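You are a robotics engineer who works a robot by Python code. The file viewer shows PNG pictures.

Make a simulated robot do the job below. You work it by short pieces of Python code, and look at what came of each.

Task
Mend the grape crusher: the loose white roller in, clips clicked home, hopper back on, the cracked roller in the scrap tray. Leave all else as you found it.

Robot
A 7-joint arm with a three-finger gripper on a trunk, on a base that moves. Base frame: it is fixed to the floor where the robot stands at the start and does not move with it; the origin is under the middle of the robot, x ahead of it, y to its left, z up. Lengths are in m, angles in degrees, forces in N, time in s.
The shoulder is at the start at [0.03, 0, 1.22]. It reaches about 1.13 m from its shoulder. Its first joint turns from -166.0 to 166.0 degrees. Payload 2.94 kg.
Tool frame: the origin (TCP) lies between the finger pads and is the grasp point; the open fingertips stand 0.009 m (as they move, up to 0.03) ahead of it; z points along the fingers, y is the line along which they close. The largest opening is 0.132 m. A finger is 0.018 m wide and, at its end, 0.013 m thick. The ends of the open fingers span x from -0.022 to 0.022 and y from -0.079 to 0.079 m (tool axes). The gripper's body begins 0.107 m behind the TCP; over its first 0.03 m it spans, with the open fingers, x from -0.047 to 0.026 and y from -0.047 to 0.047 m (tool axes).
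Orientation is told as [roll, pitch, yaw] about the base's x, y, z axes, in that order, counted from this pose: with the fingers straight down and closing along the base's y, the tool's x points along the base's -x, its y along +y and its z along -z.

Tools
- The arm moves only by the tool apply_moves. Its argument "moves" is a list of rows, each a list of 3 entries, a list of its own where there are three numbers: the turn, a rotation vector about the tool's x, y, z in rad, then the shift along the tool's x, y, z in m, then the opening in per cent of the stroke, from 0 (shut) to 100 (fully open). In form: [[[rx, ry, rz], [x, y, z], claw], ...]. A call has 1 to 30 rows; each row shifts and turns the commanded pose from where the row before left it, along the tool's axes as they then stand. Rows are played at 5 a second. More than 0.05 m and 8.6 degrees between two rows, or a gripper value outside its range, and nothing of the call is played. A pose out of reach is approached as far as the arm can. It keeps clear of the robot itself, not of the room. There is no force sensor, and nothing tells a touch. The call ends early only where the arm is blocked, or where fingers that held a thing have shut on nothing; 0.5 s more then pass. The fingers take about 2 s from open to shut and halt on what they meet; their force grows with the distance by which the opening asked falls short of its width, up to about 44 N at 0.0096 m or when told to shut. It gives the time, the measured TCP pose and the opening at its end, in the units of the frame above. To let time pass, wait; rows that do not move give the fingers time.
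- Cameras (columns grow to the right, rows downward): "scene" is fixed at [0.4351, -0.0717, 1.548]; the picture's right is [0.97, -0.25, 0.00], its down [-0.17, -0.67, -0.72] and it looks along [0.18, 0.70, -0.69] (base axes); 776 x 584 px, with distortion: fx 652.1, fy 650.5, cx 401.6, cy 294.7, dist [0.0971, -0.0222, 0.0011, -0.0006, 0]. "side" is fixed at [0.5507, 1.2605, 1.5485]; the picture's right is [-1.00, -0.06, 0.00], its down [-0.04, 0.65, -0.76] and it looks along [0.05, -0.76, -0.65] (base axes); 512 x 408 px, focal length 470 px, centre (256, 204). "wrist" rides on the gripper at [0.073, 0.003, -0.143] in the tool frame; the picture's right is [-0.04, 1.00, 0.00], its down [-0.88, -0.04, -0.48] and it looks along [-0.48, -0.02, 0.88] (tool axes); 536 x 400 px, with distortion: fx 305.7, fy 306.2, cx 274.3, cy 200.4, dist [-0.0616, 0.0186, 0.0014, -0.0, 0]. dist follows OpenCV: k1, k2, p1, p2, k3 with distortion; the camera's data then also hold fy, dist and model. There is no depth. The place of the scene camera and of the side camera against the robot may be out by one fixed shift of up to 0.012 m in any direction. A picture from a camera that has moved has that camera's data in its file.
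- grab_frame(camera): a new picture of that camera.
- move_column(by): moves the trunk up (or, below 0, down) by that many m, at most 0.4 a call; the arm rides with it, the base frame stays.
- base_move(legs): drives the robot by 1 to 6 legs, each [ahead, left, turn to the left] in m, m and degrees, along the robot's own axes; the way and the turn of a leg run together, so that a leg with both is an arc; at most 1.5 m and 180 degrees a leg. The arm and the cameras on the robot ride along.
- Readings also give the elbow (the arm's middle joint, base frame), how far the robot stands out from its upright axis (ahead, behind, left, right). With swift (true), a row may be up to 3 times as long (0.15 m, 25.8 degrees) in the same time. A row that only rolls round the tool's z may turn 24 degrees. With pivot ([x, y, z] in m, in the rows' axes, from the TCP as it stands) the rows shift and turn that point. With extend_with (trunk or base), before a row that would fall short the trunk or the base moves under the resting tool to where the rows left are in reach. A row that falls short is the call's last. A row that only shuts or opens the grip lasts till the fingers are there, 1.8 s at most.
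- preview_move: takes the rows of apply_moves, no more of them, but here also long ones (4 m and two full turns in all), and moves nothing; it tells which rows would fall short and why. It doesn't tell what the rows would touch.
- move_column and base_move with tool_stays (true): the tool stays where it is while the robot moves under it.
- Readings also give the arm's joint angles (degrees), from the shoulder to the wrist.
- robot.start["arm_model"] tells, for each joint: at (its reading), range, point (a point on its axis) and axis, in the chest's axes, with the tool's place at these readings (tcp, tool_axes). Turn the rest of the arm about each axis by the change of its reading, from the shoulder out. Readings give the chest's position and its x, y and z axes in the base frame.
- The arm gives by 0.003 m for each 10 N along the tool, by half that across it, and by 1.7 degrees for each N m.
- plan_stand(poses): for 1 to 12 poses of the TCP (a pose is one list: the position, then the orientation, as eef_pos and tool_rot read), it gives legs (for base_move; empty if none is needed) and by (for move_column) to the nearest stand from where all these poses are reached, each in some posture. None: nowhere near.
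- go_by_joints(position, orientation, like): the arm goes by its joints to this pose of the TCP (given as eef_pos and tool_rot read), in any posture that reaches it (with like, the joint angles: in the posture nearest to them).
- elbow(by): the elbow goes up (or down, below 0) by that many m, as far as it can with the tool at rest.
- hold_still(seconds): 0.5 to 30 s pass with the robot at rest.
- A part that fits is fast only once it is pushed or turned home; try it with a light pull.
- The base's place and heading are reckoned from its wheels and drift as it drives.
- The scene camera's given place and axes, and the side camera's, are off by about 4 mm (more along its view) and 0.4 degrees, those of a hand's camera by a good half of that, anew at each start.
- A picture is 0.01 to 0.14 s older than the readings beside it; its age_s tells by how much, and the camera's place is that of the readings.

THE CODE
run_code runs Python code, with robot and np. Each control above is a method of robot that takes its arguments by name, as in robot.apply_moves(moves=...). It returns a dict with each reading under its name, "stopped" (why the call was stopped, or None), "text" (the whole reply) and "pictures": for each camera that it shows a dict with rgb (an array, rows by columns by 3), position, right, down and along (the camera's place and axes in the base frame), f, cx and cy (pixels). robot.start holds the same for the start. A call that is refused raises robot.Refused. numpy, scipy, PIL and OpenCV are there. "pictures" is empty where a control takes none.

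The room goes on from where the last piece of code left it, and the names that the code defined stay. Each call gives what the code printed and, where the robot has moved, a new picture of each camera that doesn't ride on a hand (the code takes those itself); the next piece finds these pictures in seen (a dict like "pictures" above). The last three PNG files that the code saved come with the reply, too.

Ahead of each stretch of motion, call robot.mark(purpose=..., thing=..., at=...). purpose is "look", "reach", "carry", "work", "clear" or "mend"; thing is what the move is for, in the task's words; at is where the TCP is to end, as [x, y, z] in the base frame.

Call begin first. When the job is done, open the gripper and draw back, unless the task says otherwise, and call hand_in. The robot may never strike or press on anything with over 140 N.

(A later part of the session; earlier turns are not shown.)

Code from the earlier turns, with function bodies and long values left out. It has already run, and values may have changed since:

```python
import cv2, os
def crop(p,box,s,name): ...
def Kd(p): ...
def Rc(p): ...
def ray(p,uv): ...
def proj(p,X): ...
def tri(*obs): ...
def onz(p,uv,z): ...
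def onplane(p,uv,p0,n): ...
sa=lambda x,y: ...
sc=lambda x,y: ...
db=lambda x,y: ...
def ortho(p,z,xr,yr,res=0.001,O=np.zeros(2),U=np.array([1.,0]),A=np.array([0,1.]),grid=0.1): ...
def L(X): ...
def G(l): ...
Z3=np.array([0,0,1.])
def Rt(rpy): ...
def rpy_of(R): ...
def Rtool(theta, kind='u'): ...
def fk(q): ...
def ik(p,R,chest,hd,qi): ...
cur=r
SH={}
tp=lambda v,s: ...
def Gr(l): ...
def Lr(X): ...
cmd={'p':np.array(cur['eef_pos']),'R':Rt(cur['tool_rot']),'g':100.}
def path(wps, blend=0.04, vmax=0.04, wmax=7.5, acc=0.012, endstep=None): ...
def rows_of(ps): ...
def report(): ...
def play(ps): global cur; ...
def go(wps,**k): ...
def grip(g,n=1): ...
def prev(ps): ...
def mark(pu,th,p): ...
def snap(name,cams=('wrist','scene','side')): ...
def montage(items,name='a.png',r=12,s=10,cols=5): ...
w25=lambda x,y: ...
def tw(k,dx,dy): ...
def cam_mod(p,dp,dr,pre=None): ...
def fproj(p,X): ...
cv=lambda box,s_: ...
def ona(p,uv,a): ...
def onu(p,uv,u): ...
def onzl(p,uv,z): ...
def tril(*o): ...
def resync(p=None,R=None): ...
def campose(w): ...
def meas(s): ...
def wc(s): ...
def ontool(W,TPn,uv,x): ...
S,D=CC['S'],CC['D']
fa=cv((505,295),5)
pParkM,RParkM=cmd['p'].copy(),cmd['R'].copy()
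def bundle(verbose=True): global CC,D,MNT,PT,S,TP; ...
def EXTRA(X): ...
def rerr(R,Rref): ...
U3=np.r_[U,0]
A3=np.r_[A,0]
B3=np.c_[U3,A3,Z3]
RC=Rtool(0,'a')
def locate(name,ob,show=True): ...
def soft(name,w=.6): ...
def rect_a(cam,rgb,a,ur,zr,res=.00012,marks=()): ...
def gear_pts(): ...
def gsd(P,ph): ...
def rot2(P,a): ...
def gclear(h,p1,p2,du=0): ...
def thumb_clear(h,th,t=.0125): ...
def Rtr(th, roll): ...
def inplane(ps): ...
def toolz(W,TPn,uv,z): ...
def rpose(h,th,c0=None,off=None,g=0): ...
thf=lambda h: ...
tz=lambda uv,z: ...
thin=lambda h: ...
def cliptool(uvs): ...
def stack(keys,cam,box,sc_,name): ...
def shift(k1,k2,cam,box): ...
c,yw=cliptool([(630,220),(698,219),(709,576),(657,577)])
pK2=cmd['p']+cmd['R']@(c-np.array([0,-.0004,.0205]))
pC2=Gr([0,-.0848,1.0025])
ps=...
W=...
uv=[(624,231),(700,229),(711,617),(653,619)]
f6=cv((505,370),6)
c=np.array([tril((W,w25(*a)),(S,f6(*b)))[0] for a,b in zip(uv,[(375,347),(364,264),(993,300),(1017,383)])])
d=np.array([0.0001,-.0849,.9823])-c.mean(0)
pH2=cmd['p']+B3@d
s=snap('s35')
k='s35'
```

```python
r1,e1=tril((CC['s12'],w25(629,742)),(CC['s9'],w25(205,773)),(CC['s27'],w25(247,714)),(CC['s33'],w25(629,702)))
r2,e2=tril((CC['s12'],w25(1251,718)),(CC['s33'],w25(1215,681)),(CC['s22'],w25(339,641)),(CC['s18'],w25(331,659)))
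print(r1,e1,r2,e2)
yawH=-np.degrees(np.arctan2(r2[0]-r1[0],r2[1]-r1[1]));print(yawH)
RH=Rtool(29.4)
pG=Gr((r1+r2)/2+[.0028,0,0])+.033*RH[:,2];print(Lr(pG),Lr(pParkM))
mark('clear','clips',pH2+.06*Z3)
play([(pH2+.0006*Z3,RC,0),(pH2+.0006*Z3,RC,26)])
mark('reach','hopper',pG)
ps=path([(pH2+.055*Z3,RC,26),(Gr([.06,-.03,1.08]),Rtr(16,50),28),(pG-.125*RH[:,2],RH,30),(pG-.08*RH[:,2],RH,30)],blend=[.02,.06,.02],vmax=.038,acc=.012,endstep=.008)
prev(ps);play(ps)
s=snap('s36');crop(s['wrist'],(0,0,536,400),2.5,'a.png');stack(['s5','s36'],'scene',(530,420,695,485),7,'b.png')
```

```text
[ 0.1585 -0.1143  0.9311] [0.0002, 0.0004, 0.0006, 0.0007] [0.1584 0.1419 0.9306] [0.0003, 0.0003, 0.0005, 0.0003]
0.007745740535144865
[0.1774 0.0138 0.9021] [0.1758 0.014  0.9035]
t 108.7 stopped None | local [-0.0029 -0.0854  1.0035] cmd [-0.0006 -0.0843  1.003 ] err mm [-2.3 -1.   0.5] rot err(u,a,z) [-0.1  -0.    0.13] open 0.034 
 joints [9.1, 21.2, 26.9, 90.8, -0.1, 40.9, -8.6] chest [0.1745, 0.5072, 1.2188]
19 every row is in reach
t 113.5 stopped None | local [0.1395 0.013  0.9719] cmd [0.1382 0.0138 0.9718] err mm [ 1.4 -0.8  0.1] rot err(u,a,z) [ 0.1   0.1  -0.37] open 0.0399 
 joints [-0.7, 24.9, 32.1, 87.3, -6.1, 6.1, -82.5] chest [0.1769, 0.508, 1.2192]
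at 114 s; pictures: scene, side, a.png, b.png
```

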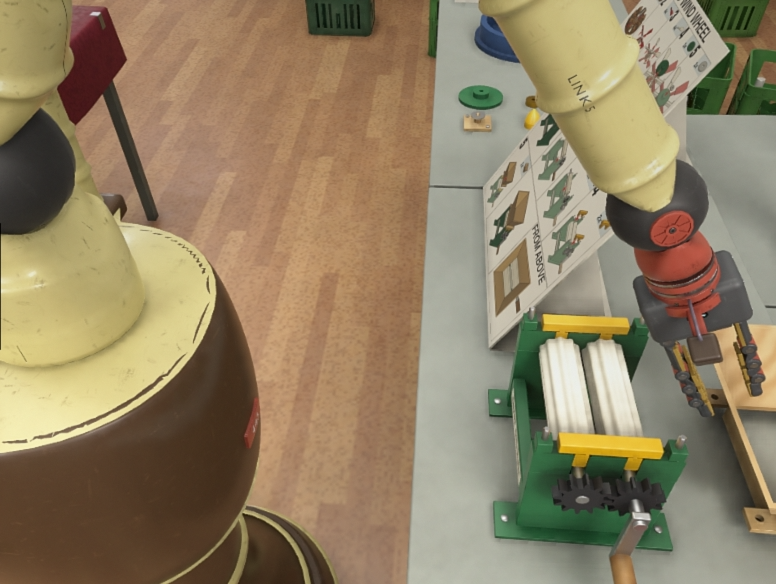

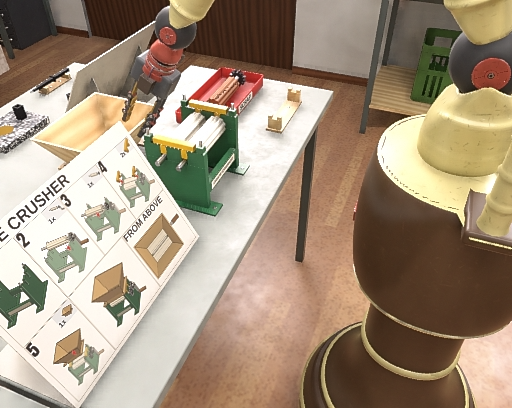

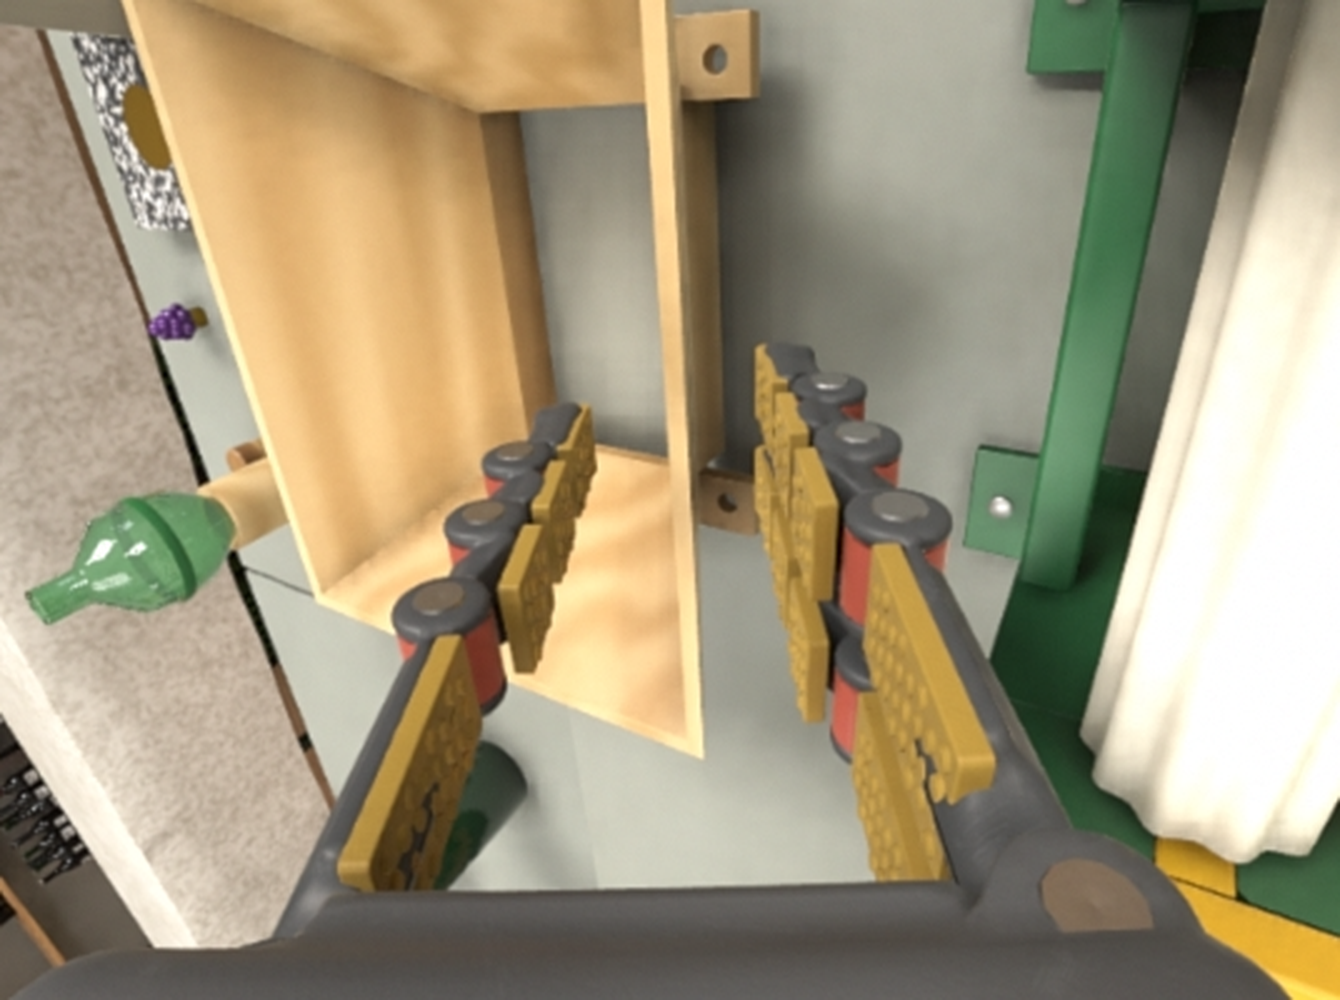

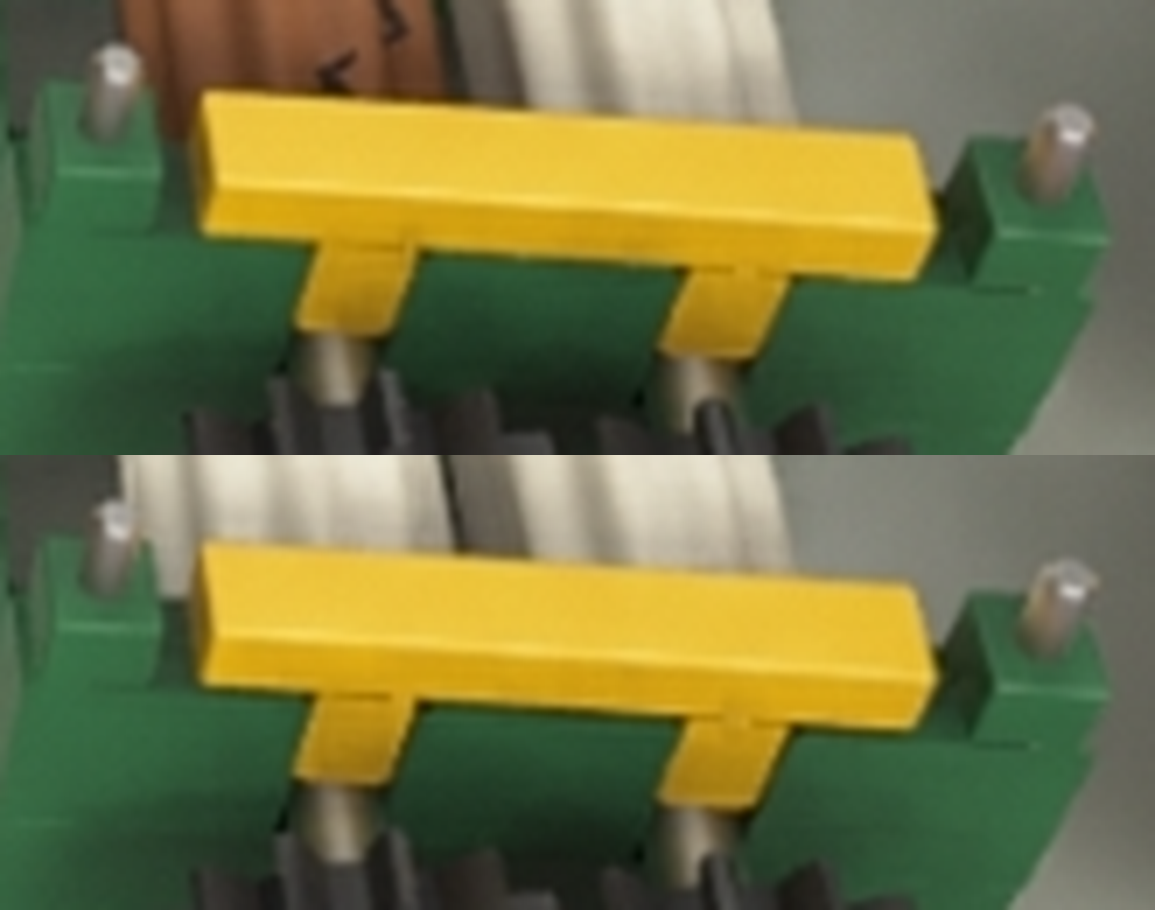

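```python
def yel(k,cam,box):
    a=SH[k][cam]['rgb'][box[1]:box[3],box[0]:box[2]].astype('f4');return np.clip((a[...,0]+a[...,1])/2-a[...,2]-40,0,70)
def shy(k1,k2,cam,box):
    M=np.eye(2,3,dtype='f4');cc,M=cv2.findTransformECC(yel(k1,cam,box),yel(k2,cam,box),M,cv2.MOTION_TRANSLATION,(3,100,1e-6),None,3);return M[:,2].round(2),round(cc,3)
for ref in('s5','s35'):
    print(ref,'near: scene',shift(ref,'s36','scene',(556,447,595,472)),shift(ref,'s36','scene',(642,450,668,466)),'side',shy(ref,'s36','side',(214,104,232,120)),shift(ref,'s36','side',(216,104,230,116)))
print('far: scene',shy('s5','s36','scene',(538,310,634,345)),'side',shy('s5','s36','side',(148,132,200,165)),'near all side',shy('s5','s36','side',(184,96,232,120)))
for cam in(S,D):
    X=Gr([0,-.085,.977]);print('px/mm',[(fproj(cam,X+.001*v)-fproj(cam,X)).round(2) for v in(U3,A3,Z3)])
stack(['s5','s35','s36'],'side',(176,92,246,124),14,'a.png')
```

```text
s5 near: scene (array([-0.11, -0.75], dtype=float32), 0.993) (array([-0.01, -1.  ], dtype=float32), 0.996) side (array([ 0.37, -0.4 ], dtype=float32), 0.979) (array([-0.95,  0.74], dtype=float32), 0.81)
s35 near: scene (array([-0.19, -0.74], dtype=float32), 0.985) (array([-0.18, -0.97], dtype=float32), 0.99) side (array([-0.26, -0.17], dtype=float32), 0.969) (array([ 0.11, -0.34], dtype=float32), 0.951)
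far: scene (array([ 0.13, -0.09], dtype=float32), 0.994) side (array([ 0.11, -0.39], dtype=float32), 0.945) near all side (array([ 0.33, -0.32], dtype=float32), 0.947)
px/mm [array([1.02, 0.06]), array([-0.18, -0.86]), array([ 0.21, -0.56])]
px/mm [array([-0.37, -0.08]), array([-0.18,  0.19]), array([-0.02, -0.36])]
at 114 s; pictures: a.png
```

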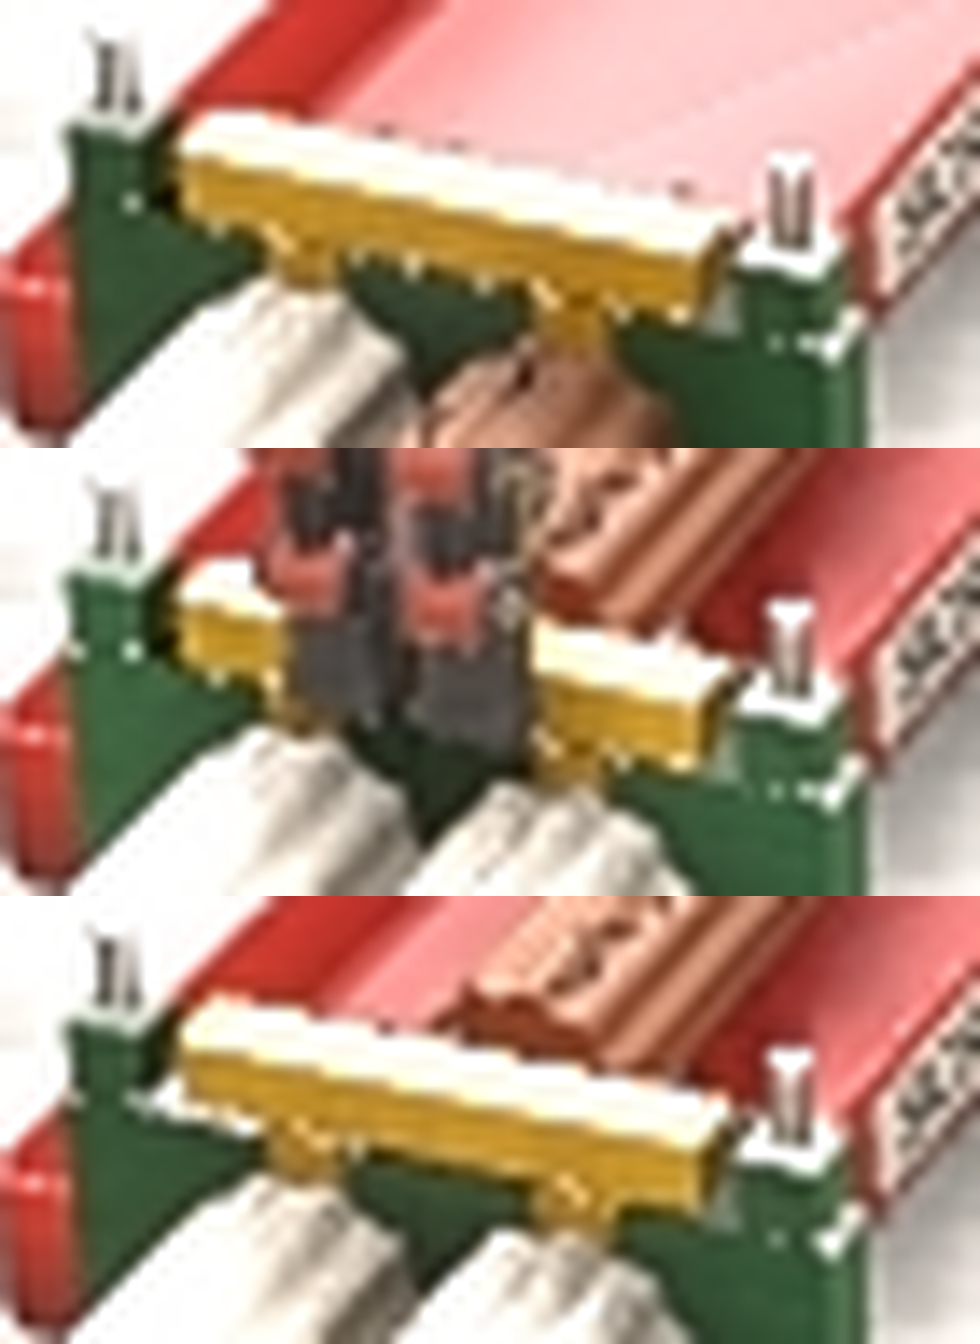

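```python
stack(['s5','s31','s33','s36'],'side',(140,132,210,162),12,'a.png')
stack(['s5','s12','s13','s35','s36'],'scene',(540,428,690,478),6,'b.png')
W=CC['s33']
print('far clip now',tril((W,w25(1262,529)),(S,fa(611,115))),tril((W,w25(1214,533)),(S,fa(623,162))))
print('pred px',[(fproj(W,PT[k])+.5)*2.5 for k in('c1b','c1c','c1d')],[(fproj(W,PT[k]+.001*Z3)+.5)*2.5 for k in('c1b','c1c','c1d')])
for k in('s7','s8','s9','s28','s31','s32','s33','s36'):
    print(k,shy('s5',k,'scene',(538,310,560,334)),shy('s5',k,'scene',(612,312,634,336)))
for k in('s11','s12','s13','s34','s35','s36'):
    print('near',k,shy('s5',k,'scene',(554,440,590,472)),shy('s5',k,'scene',(645,434,670,464)))
montage([(k,W,fproj(W,PT[k])) for k in('c1b','c1c','c1d','pinB')],'c.png',r=14,s=10,cols=4)
```

```text
far clip now (array([0.0496, 0.0934, 0.9814]), [0.0, 0.0]) (array([0.049 , 0.0765, 0.9833]), [0.0003, 0.0003])
pred px [array([1260.7589,  530.9128]), array([1212.808 ,  532.0634]), array([1320.8684,  187.2154])] [array([1262.8596,  532.5813]), array([1214.7387,  533.7412]), array([1323.8262,  187.6841])]
s7 (array([0.  , 0.01], dtype=float32), 1.0) (array([0.02, 0.02], dtype=float32), 1.0)
s8 (array([ 0.03, -0.  ], dtype=float32), 1.0) (array([0.36, 0.35], dtype=float32), 0.994)
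s9 (array([ 0.02, -1.19], dtype=float32), 0.999) (array([ 0.17, -0.72], dtype=float32), 0.996)
s28 (array([ 0.  , -0.03], dtype=float32), 1.0) (array([0.4 , 0.33], dtype=float32), 0.994)
s31 (array([ 0.05, -0.06], dtype=float32), 1.0) (array([0.4 , 0.36], dtype=float32), 0.994)
s32 (array([ 0.36, -0.06], dtype=float32), 0.986) (array([0.35, 0.42], dtype=float32), 0.995)
s33 (array([ 0.15, -0.07], dtype=float32), 0.997) (array([-12.37,  -1.3 ], dtype=float32), 0.847)
s36 (array([ 0.12, -0.04], dtype=float32), 0.999) (array([0.14, 0.05], dtype=float32), 0.999)
near s11 (array([ 0.05, -0.01], dtype=float32), 1.0) (array([-0.1 ,  0.09], dtype=float32), 0.999)
near s12 (array([-0.03, -0.02], dtype=float32), 0.999) (array([-0.04,  0.04], dtype=float32), 1.0)
near s13 (array([ 0.25, -1.39], dtype=float32), 0.988) (array([ 0.02, -1.57], dtype=float32), 0.999)
near s34 (array([0.07, 0.01], dtype=float32), 0.999) (array([-0.06,  0.02], dtype=float32), 1.0)
near s35 (array([0.08, 0.02], dtype=float32), 0.999) (array([-0.05,  0.03], dtype=float32), 1.0)
near s36 (array([-0.1 , -0.76], dtype=float32), 1.0) (array([-0.13, -0.78], dtype=float32), 0.999)
at 114 s; pictures: a.png, b.png, c.png
```

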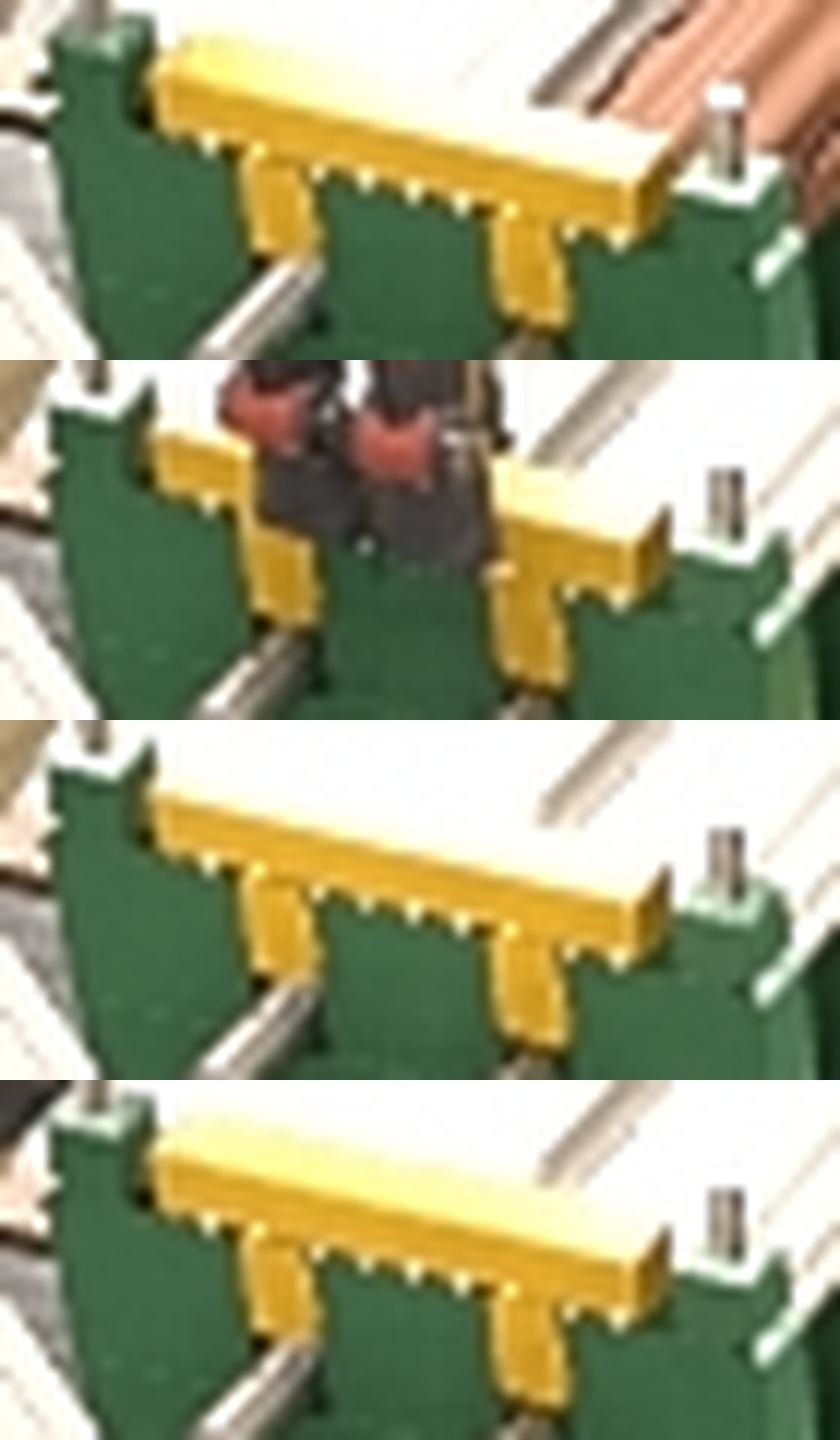

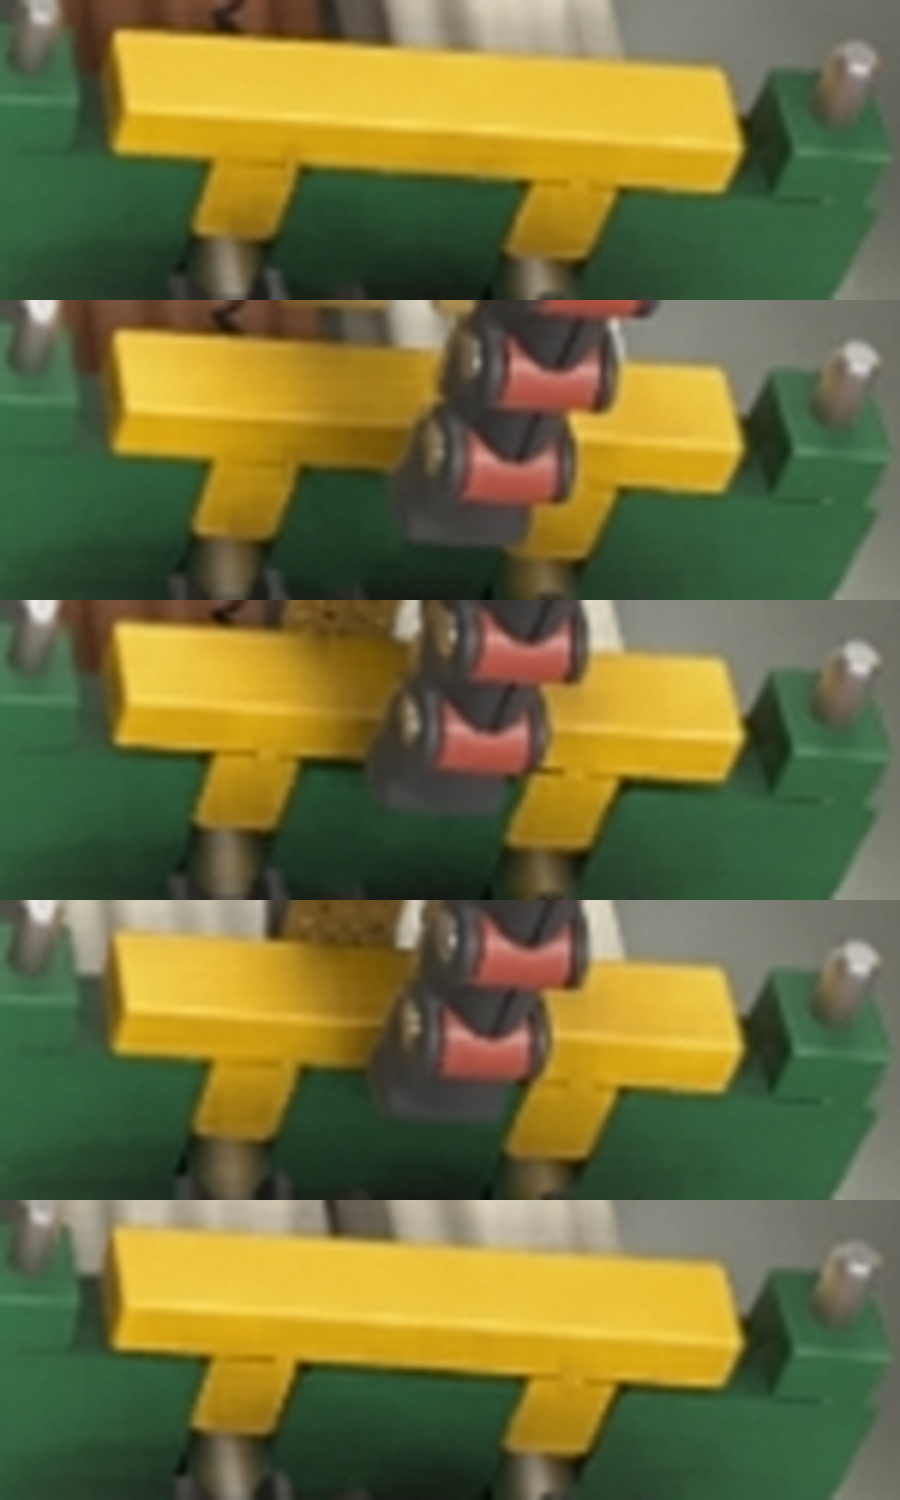

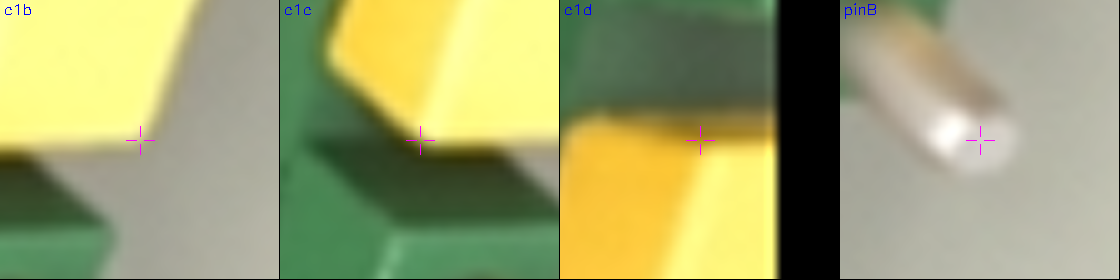

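```python
pC2=Gr([0,-.0843,1.003])
mark('mend','clips',pC2)
ps=path([(Gr([.075,-.02,1.075]),Rtr(19,58),28),(pC2+.055*Z3,RC,25),(pC2+.012*Z3,RC,25)],blend=[.06,.02],vmax=.038,acc=.012,endstep=.006)
prev(ps);play(ps)
s=snap('s37');crop(s['wrist'],(0,0,536,400),2.5,'a.png')
```

```text
18 every row is in reach
t 117.5 stopped None | local [ 0.0013 -0.0864  1.0139] cmd [-0.     -0.0843  1.015 ] err mm [ 1.3 -2.1 -1.1] rot err(u,a,z) [-0.2  -0.    0.13] open 0.0339 
 joints [9.0, 20.2, 26.9, 90.3, -0.1, 42.4, -8.5] chest [0.1746, 0.5061, 1.2194]
at 118 s; pictures: scene, side, a.png
```

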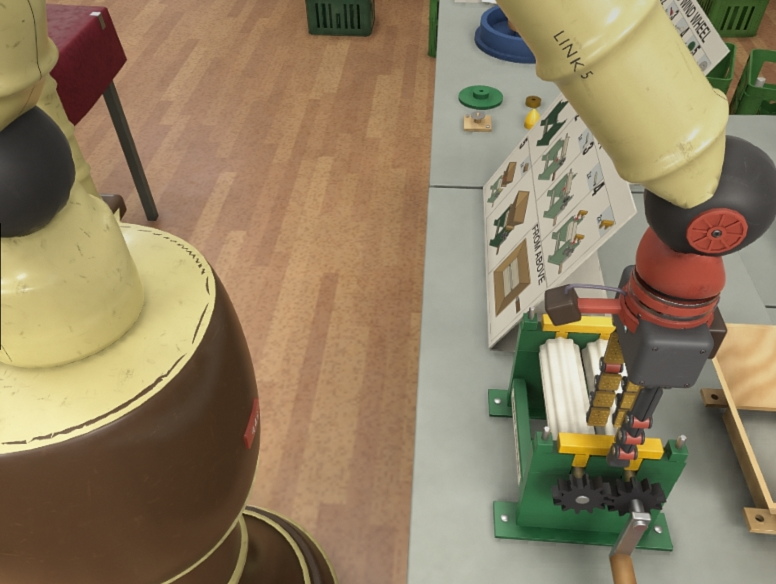

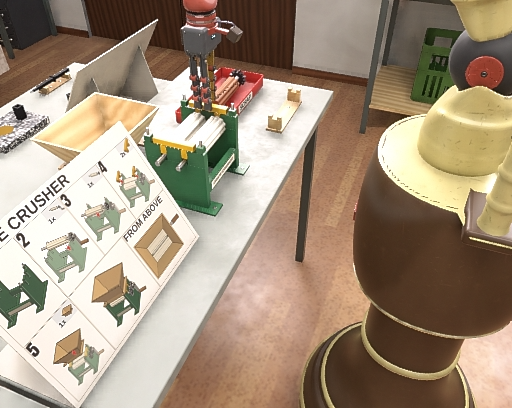

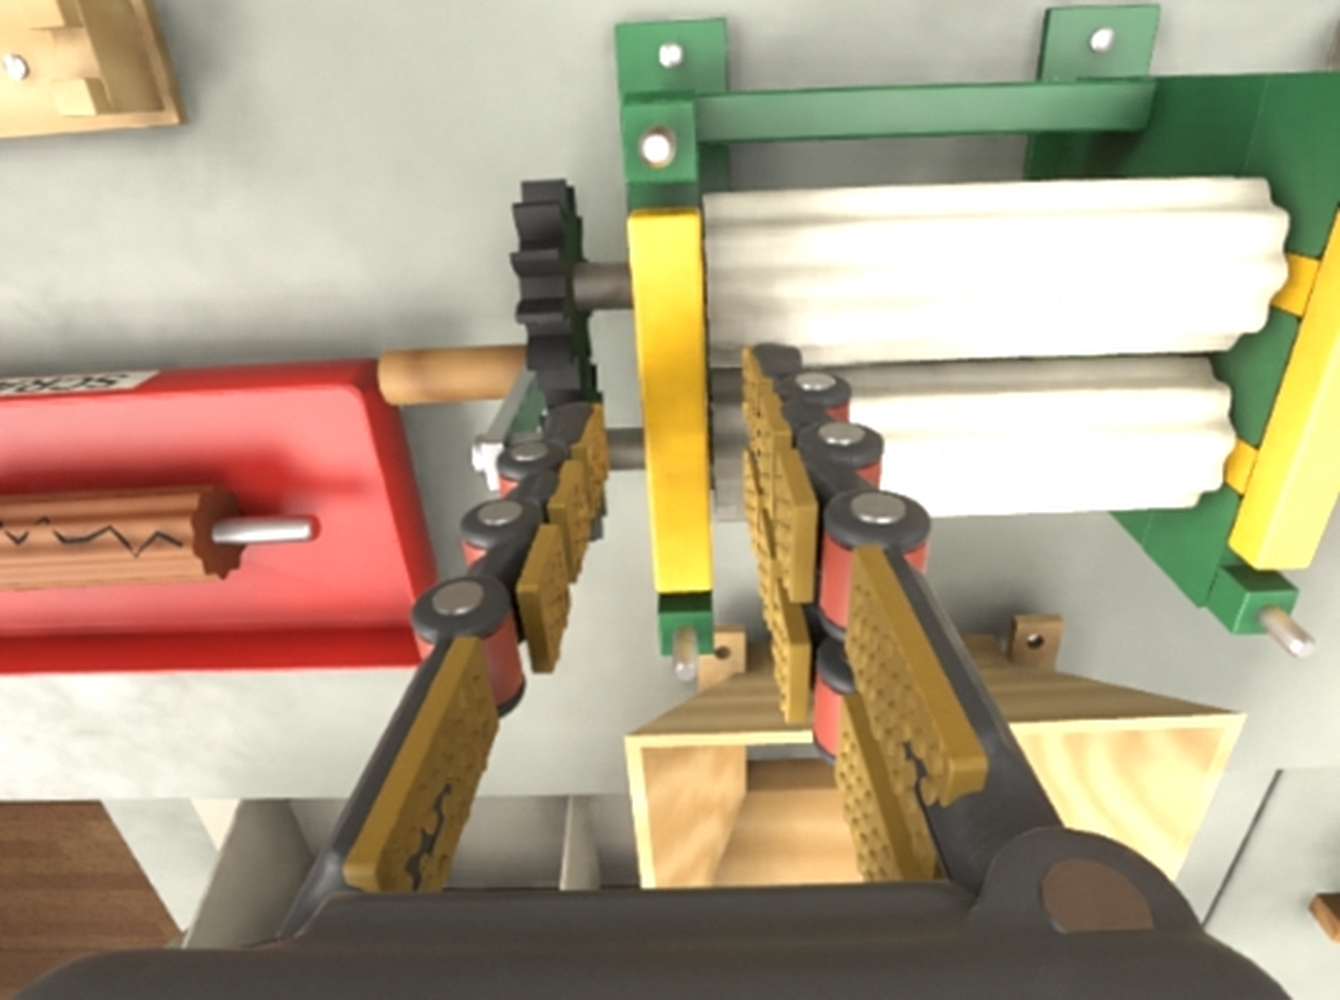

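```python
W=locate('s37',{'screw-y-x':w25(671,54),'screw+y-x':w25(1102,39),'foot3':w25(724,18),'foot+y-x corner':w25(1161,5),'foot-y-x corner':w25(614,23),'pinD':w25(657,148),'pinC':w25(686,670),'pinB':w25(1302,646)})
c=np.array([onzl(W,w25(*x),.9833) for x in[(629,217),(700,215),(711,590),(657,591)]]).mean(0);print(c)
d=np.array([0.0001,-.0845,1.0035])-Lr(TP['s37'][0]);print(d)
pg=cmd['p']+B3@(d*[.7,.7,1])
mark('mend','clips',pg)
play(path([(pg,RC,22)],vmax=.006,acc=.004)+[(pg,RC,0)])
assert .014<cur['opening']<.018
snap('s38')
go([(pg+.028*Z3,RC,0)],vmax=.008,acc=.003,endstep=.004)
s=snap('s39');crop(s['wrist'],(0,0,536,400),2.5,'a.png');crop(s['scene'],(505,370,695,520),6,'b.png')
print(shy('s5','s38','scene',(554,440,590,472)),shy('s5','s38','scene',(645,434,670,464)))
```

```text
s37 tool [ 0.001  -0.0845  1.0156] vs cmd mm [ 1.  -0.2  0.6] rot [-0.19  0.02 -0.04] res [-0.1  0.1 -0.5 -0.1  0.6 -0.4 -0.6 -0.4  0.4 -0.   0.5 -0.1 -0.5  0.2  0.1  0.4]
[-0.0001 -0.0846  0.9833]
[-0.0009 -0.     -0.0121]
t 119.7 stopped None | local [-0.0003 -0.087   1.0049] cmd [-0.0007 -0.0843  1.0029] err mm [ 0.4 -2.7  2. ] rot err(u,a,z) [-0.2   0.1   0.13] open 0.0162 
 joints [9.1, 21.0, 27.4, 90.1, -0.2, 41.2, -8.5] chest [0.1746, 0.5061, 1.2194]
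t 121.7 stopped None | local [-0.0006 -0.0855  1.0308] cmd [-0.0007 -0.0843  1.0309] err mm [ 0.1 -1.2 -0.1] rot err(u,a,z) [-0.2   0.1   0.13] open 0.0162 
 joints [9.0, 19.0, 26.3, 90.6, -0.2, 43.9, -8.4] chest [0.1745, 0.5061, 1.2194]
(array([ 0.03, -0.41], dtype=float32), 0.99) (array([ 0.  , -0.35], dtype=float32), 0.999)
at 122 s; pictures: scene, side, a.png, b.png
```

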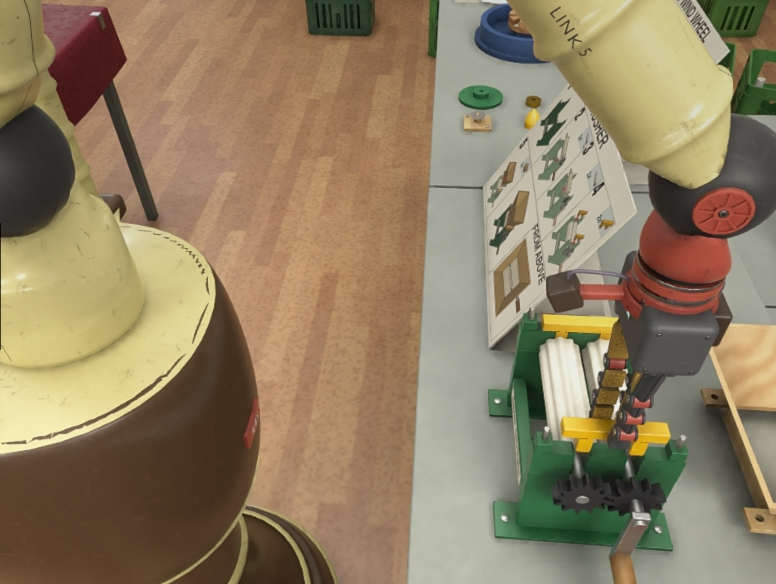

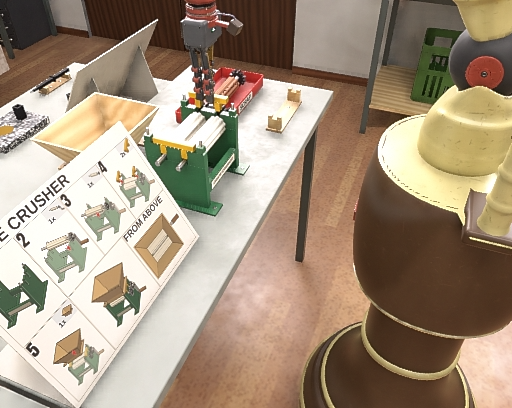

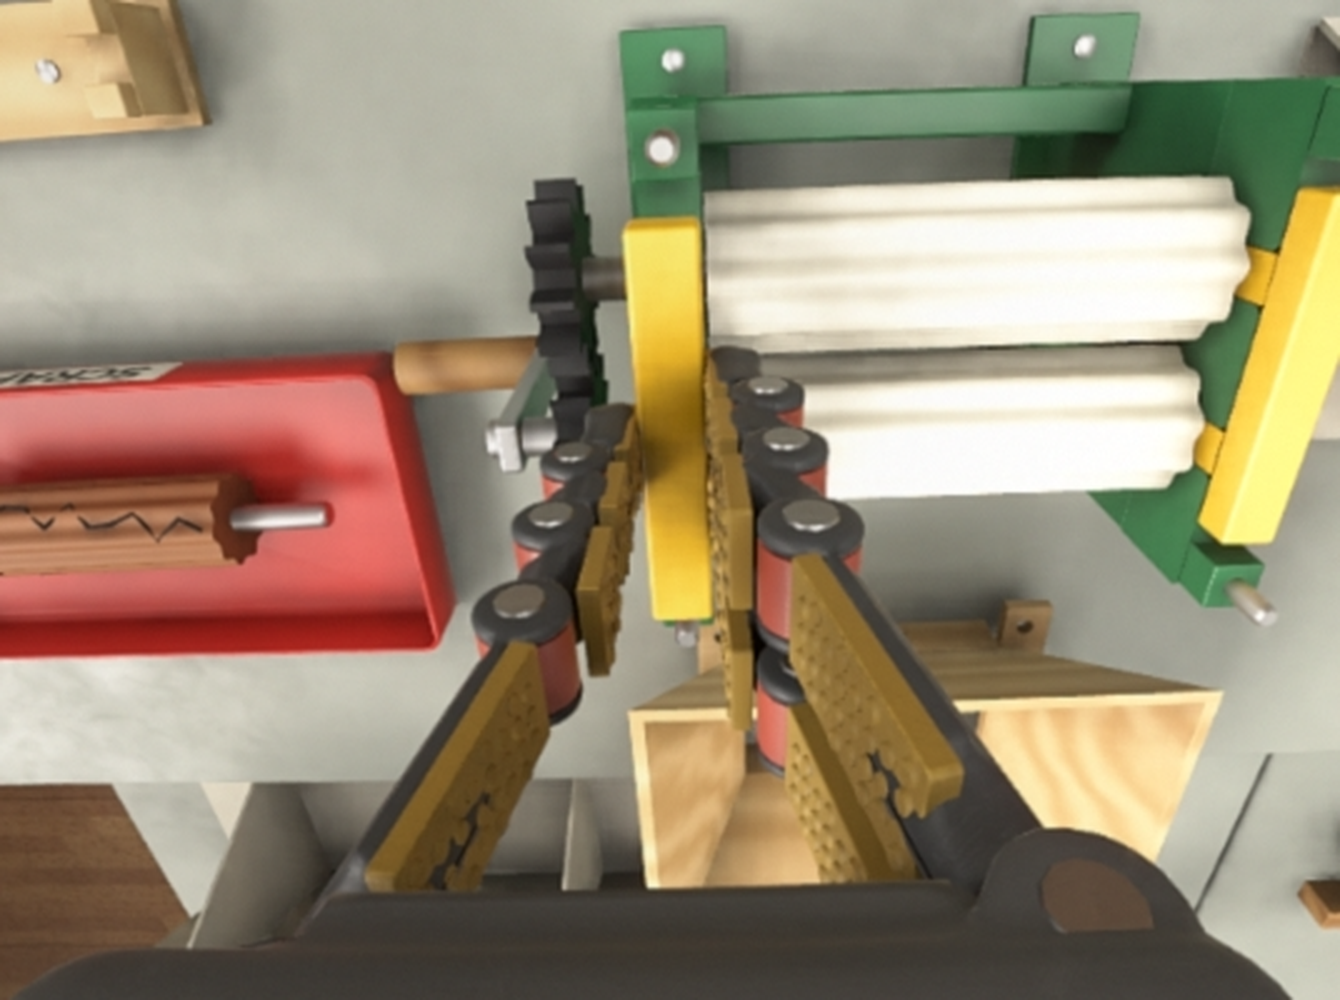

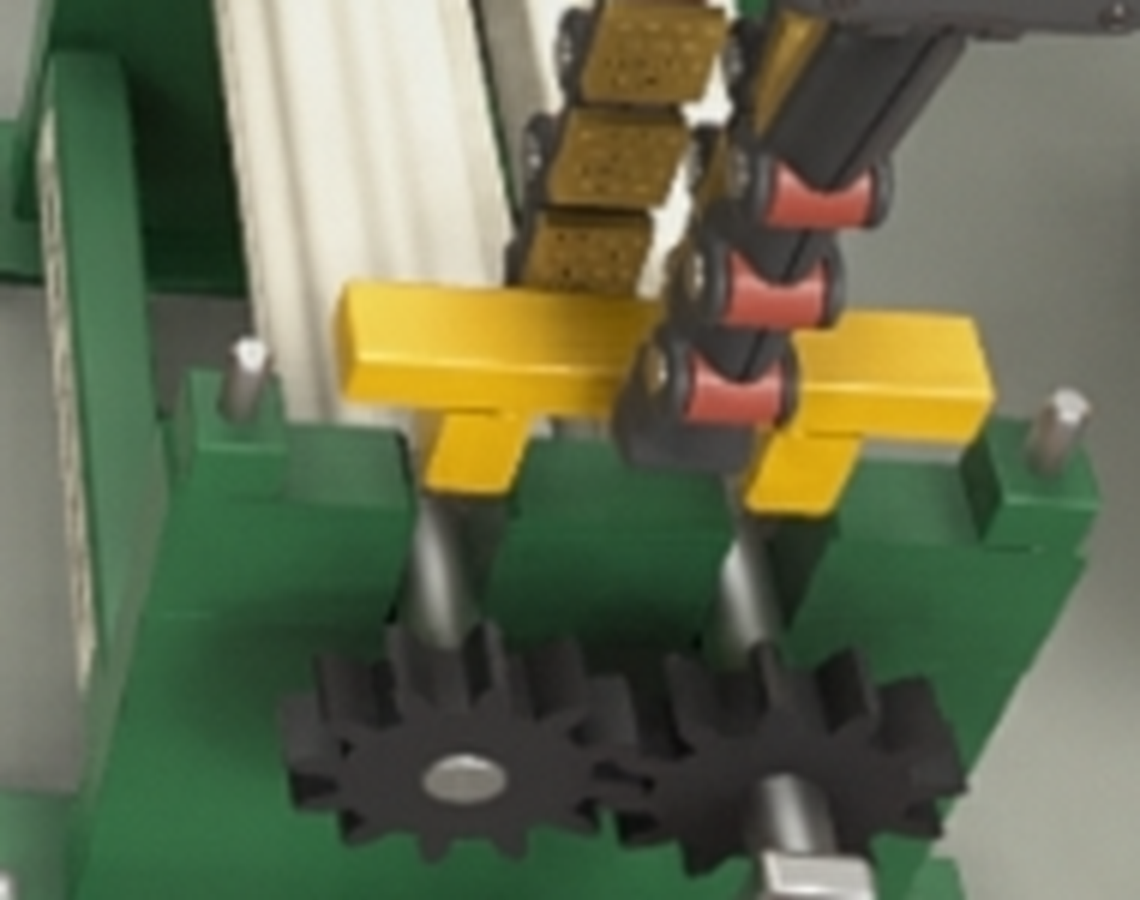

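```python
W=locate('s39',{'screw-y-x':w25(673,60),'screw+y-x':w25(1085,46),'foot3':w25(724,26),'foot+y-x corner':w25(1141,13),'foot-y-x corner':w25(620,31),'pinD':w25(662,148),'pinB':w25(1269,616),'pinC':w25(688,637)})
uv=[(623,227),(699,225),(711,616),(653,618)];print(cliptool(uv))
c=np.array([tril((W,w25(*a)),(S,f6(*b)))[0] for a,b in zip(uv,[(357,362),(347,281),(973,317),(995,398)])]);print(c,c.mean(0))
d=np.array([0.0001,-.0849,.9823])-c.mean(0);print(d);assert abs(d[:2]).max()<.003 and -.031<d[2]<-.025
pH2=cmd['p']+B3@(d*[.7,.7,1]);print(Lr(pH2))
mark('mend','clips',pH2)
play(path([(pH2+.025*Z3,RC,0),(pH2-.007*Z3,RC,0)],blend=.001,vmax=.006,acc=.003,endstep=.001)+[(pH2-.007*Z3,RC,0)])
s=snap('s40')
def nearchk(k): print(k,shy('s5',k,'scene',(554,440,590,472)),shy('s5',k,'scene',(645,434,670,464)))
nearchk('s40');print(Lr(campose(s['wrist'])[0]))
```

```text
s39 tool [ 0.0002 -0.085   1.0309] vs cmd mm [ 0.8 -0.6  0. ] rot [-0.26  0.22 -0.08] res [ 0.2  0.1 -0.4 -0.3  0.6 -0.4 -0.5 -0.3  0.2 -0.1  0.6  0.1 -0.4  0.3 -0.3  0.5]
(array([ 0.0009, -0.0005,  0.0204]), np.float64(0.08292122126411187))
[[-0.0507 -0.0933  1.0107]
 [-0.0504 -0.0776  1.0109]
 [ 0.0484 -0.0779  1.0114]
 [ 0.0482 -0.0933  1.0115]] [-0.0011 -0.0855  1.0112]
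[ 0.0012  0.0006 -0.0289]
[ 0.0002 -0.0839  1.002 ]
t 123.8 stopped None | local [ 0.0005 -0.0862  1.0025] cmd [ 0.0002 -0.0839  0.995 ] err mm [ 0.3 -2.3  7.5] rot err(u,a,z) [-0.5  -0.    0.13] open 0.0162 
 joints [8.8, 21.5, 27.5, 89.7, -0.7, 41.2, -7.9] chest [0.1735, 0.508, 1.2198]
s40 (array([ 0.08, -0.01], dtype=float32), 0.999) (array([-0.03,  0.05], dtype=float32), 1.0)
[ 0.0011 -0.085   1.0019]
at 124 s; pictures: scene, side
```

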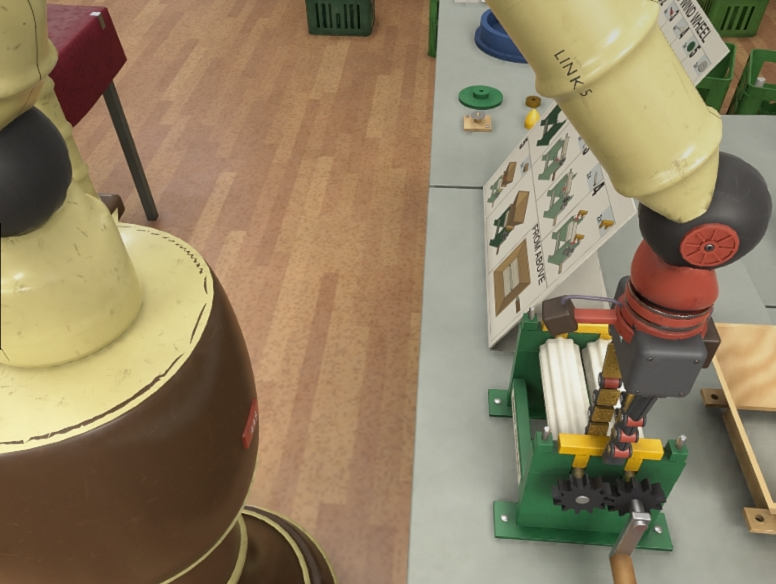

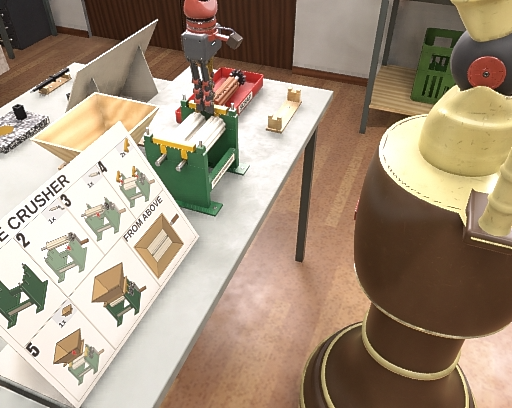

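```python
mark('work','clips',pH2)
play([(pH2+d*Z3,RC,0) for d in(-.004,-.0015,0,.001,.0018,.0018)])
snap('s41');nearchk('s41')
assert abs(shy('s5','s41','scene',(554,440,590,472))[0][1])<.12
mark('clear','clips',pH2+.06*Z3)
play([(pH2-.0015*Z3,RC,0),(pH2-.002*Z3,RC,0),(pH2-.002*Z3,RC,26)])
snap('s42');nearchk('s42')
stack(['s5','s41','s42'],'side',(176,92,246,124),14,'a.png')
```

```text
t 125.1 stopped None | local [ 0.0004 -0.0862  1.0026] cmd [ 0.0002 -0.0839  1.0038] err mm [ 0.2 -2.3 -1.2] rot err(u,a,z) [-0.4  -0.    0.13] open 0.0162 
 joints [8.8, 20.9, 27.6, 90.2, -0.6, 40.9, -8.0] chest [0.1752, 0.5062, 1.2189]
s41 (array([ 0.12, -0.04], dtype=float32), 0.999) (array([-0.04,  0.03], dtype=float32), 1.0)
t 126.4 stopped None | local [-0.0005 -0.0841  1.0008] cmd [ 0.0002 -0.0839  1.    ] err mm [-0.7 -0.2  0.8] rot err(u,a,z) [-0.    0.1   0.03] open 0.0339 
 joints [9.0, 21.1, 27.7, 90.1, 0.1, 40.9, -8.7] chest [0.1759, 0.508, 1.2197]
s42 (array([-0.07, -0.17], dtype=float32), 0.994) (array([-0.04,  0.02], dtype=float32), 0.999)
at 126 s; pictures: scene, side, a.png
```

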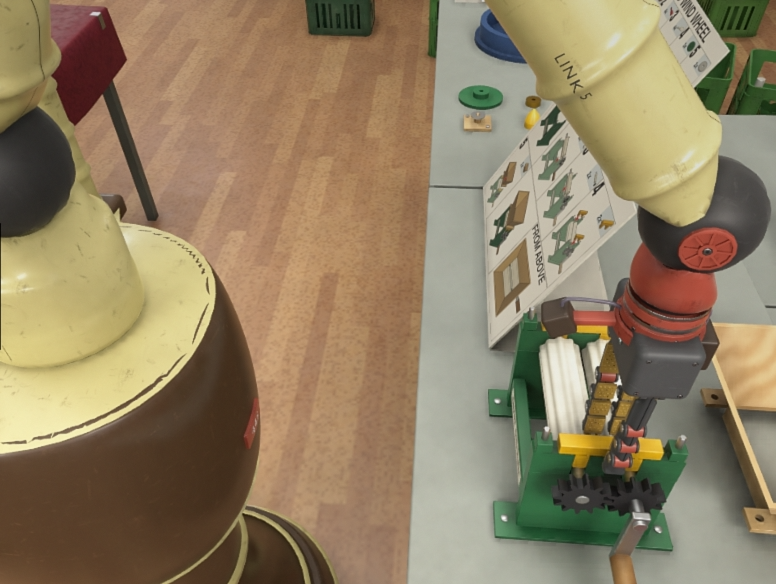

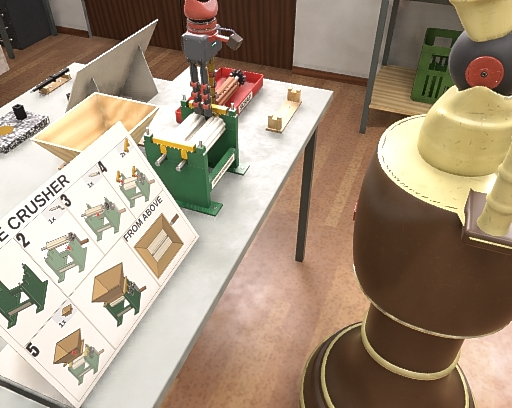

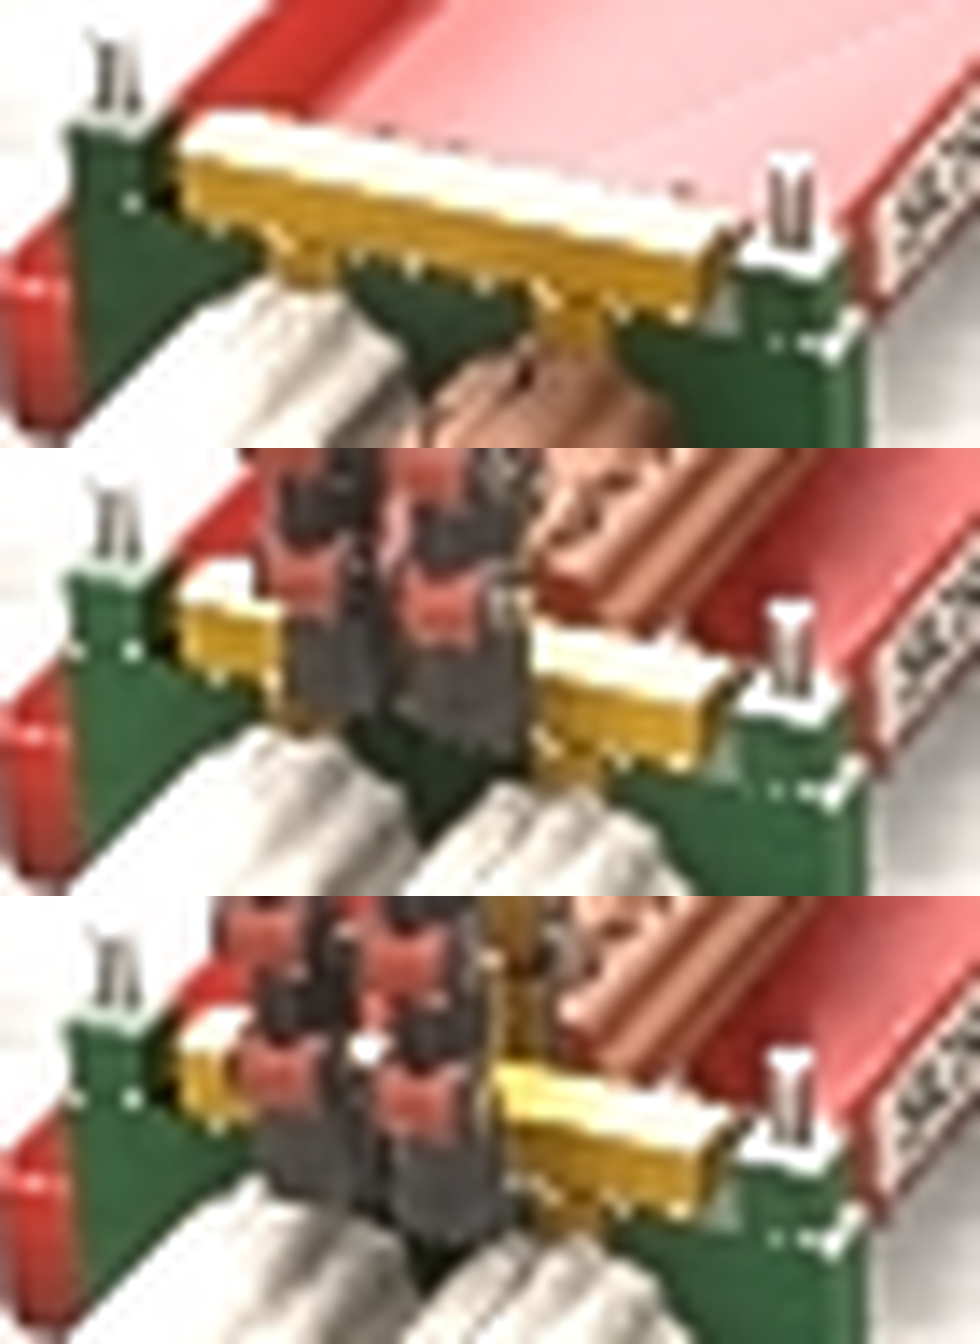

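```python
print([tz(uv,.047) for uv in[(645,100),(672,100),(680,600),(699,600),(703,758)]])
pG2=pG+RH@np.array([0,.0003,0])
mark('reach','hopper',pG2)
ps=path([(pH2+.055*Z3,RC,26),(Gr([.06,-.03,1.08]),Rtr(16,50),28),(pG2-.125*RH[:,2],RH,30),(pG2,RH,24)],blend=[.02,.06,.02],vmax=.038,acc=.012,endstep=.006)
prev(ps);play(ps)
s=snap('s43');crop(s['wrist'],(0,0,536,400),2.5,'a.png');nearchk('s43');stack(['s5','s43'],'side',(140,92,246,162),9,'b.png')
print('far',shy('s5','s43','scene',(538,310,560,334)),shy('s5','s43','scene',(612,312,634,336)))
```

```text
[array([ 0.0742, -0.0035,  0.047 ]), array([0.0739, 0.0025, 0.047 ]), array([-0.0624, -0.002 ,  0.047 ]), array([-0.0627,  0.0038,  0.047 ]), array([-0.1303,  0.0029,  0.047 ])]
22 every row is in reach
t 131.3 stopped None | local [0.1778 0.0118 0.9014] cmd [0.1772 0.0138 0.902 ] err mm [ 0.6 -2.  -0.6] rot err(u,a,z) [-0.1  -0.2  -0.07] open 0.033 
 joints [-0.5, 35.1, 33.2, 77.6, -6.9, 4.3, -82.2] chest [0.1772, 0.5074, 1.2205]
s43 (array([ 0.08, -0.03], dtype=float32), 0.999) (array([0.03, 0.01], dtype=float32), 1.0)
far (array([ 0.08, -0.02], dtype=float32), 0.999) (array([-0.01,  0.04], dtype=float32), 1.0)
at 131 s; pictures: scene, side, a.png, b.png
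```

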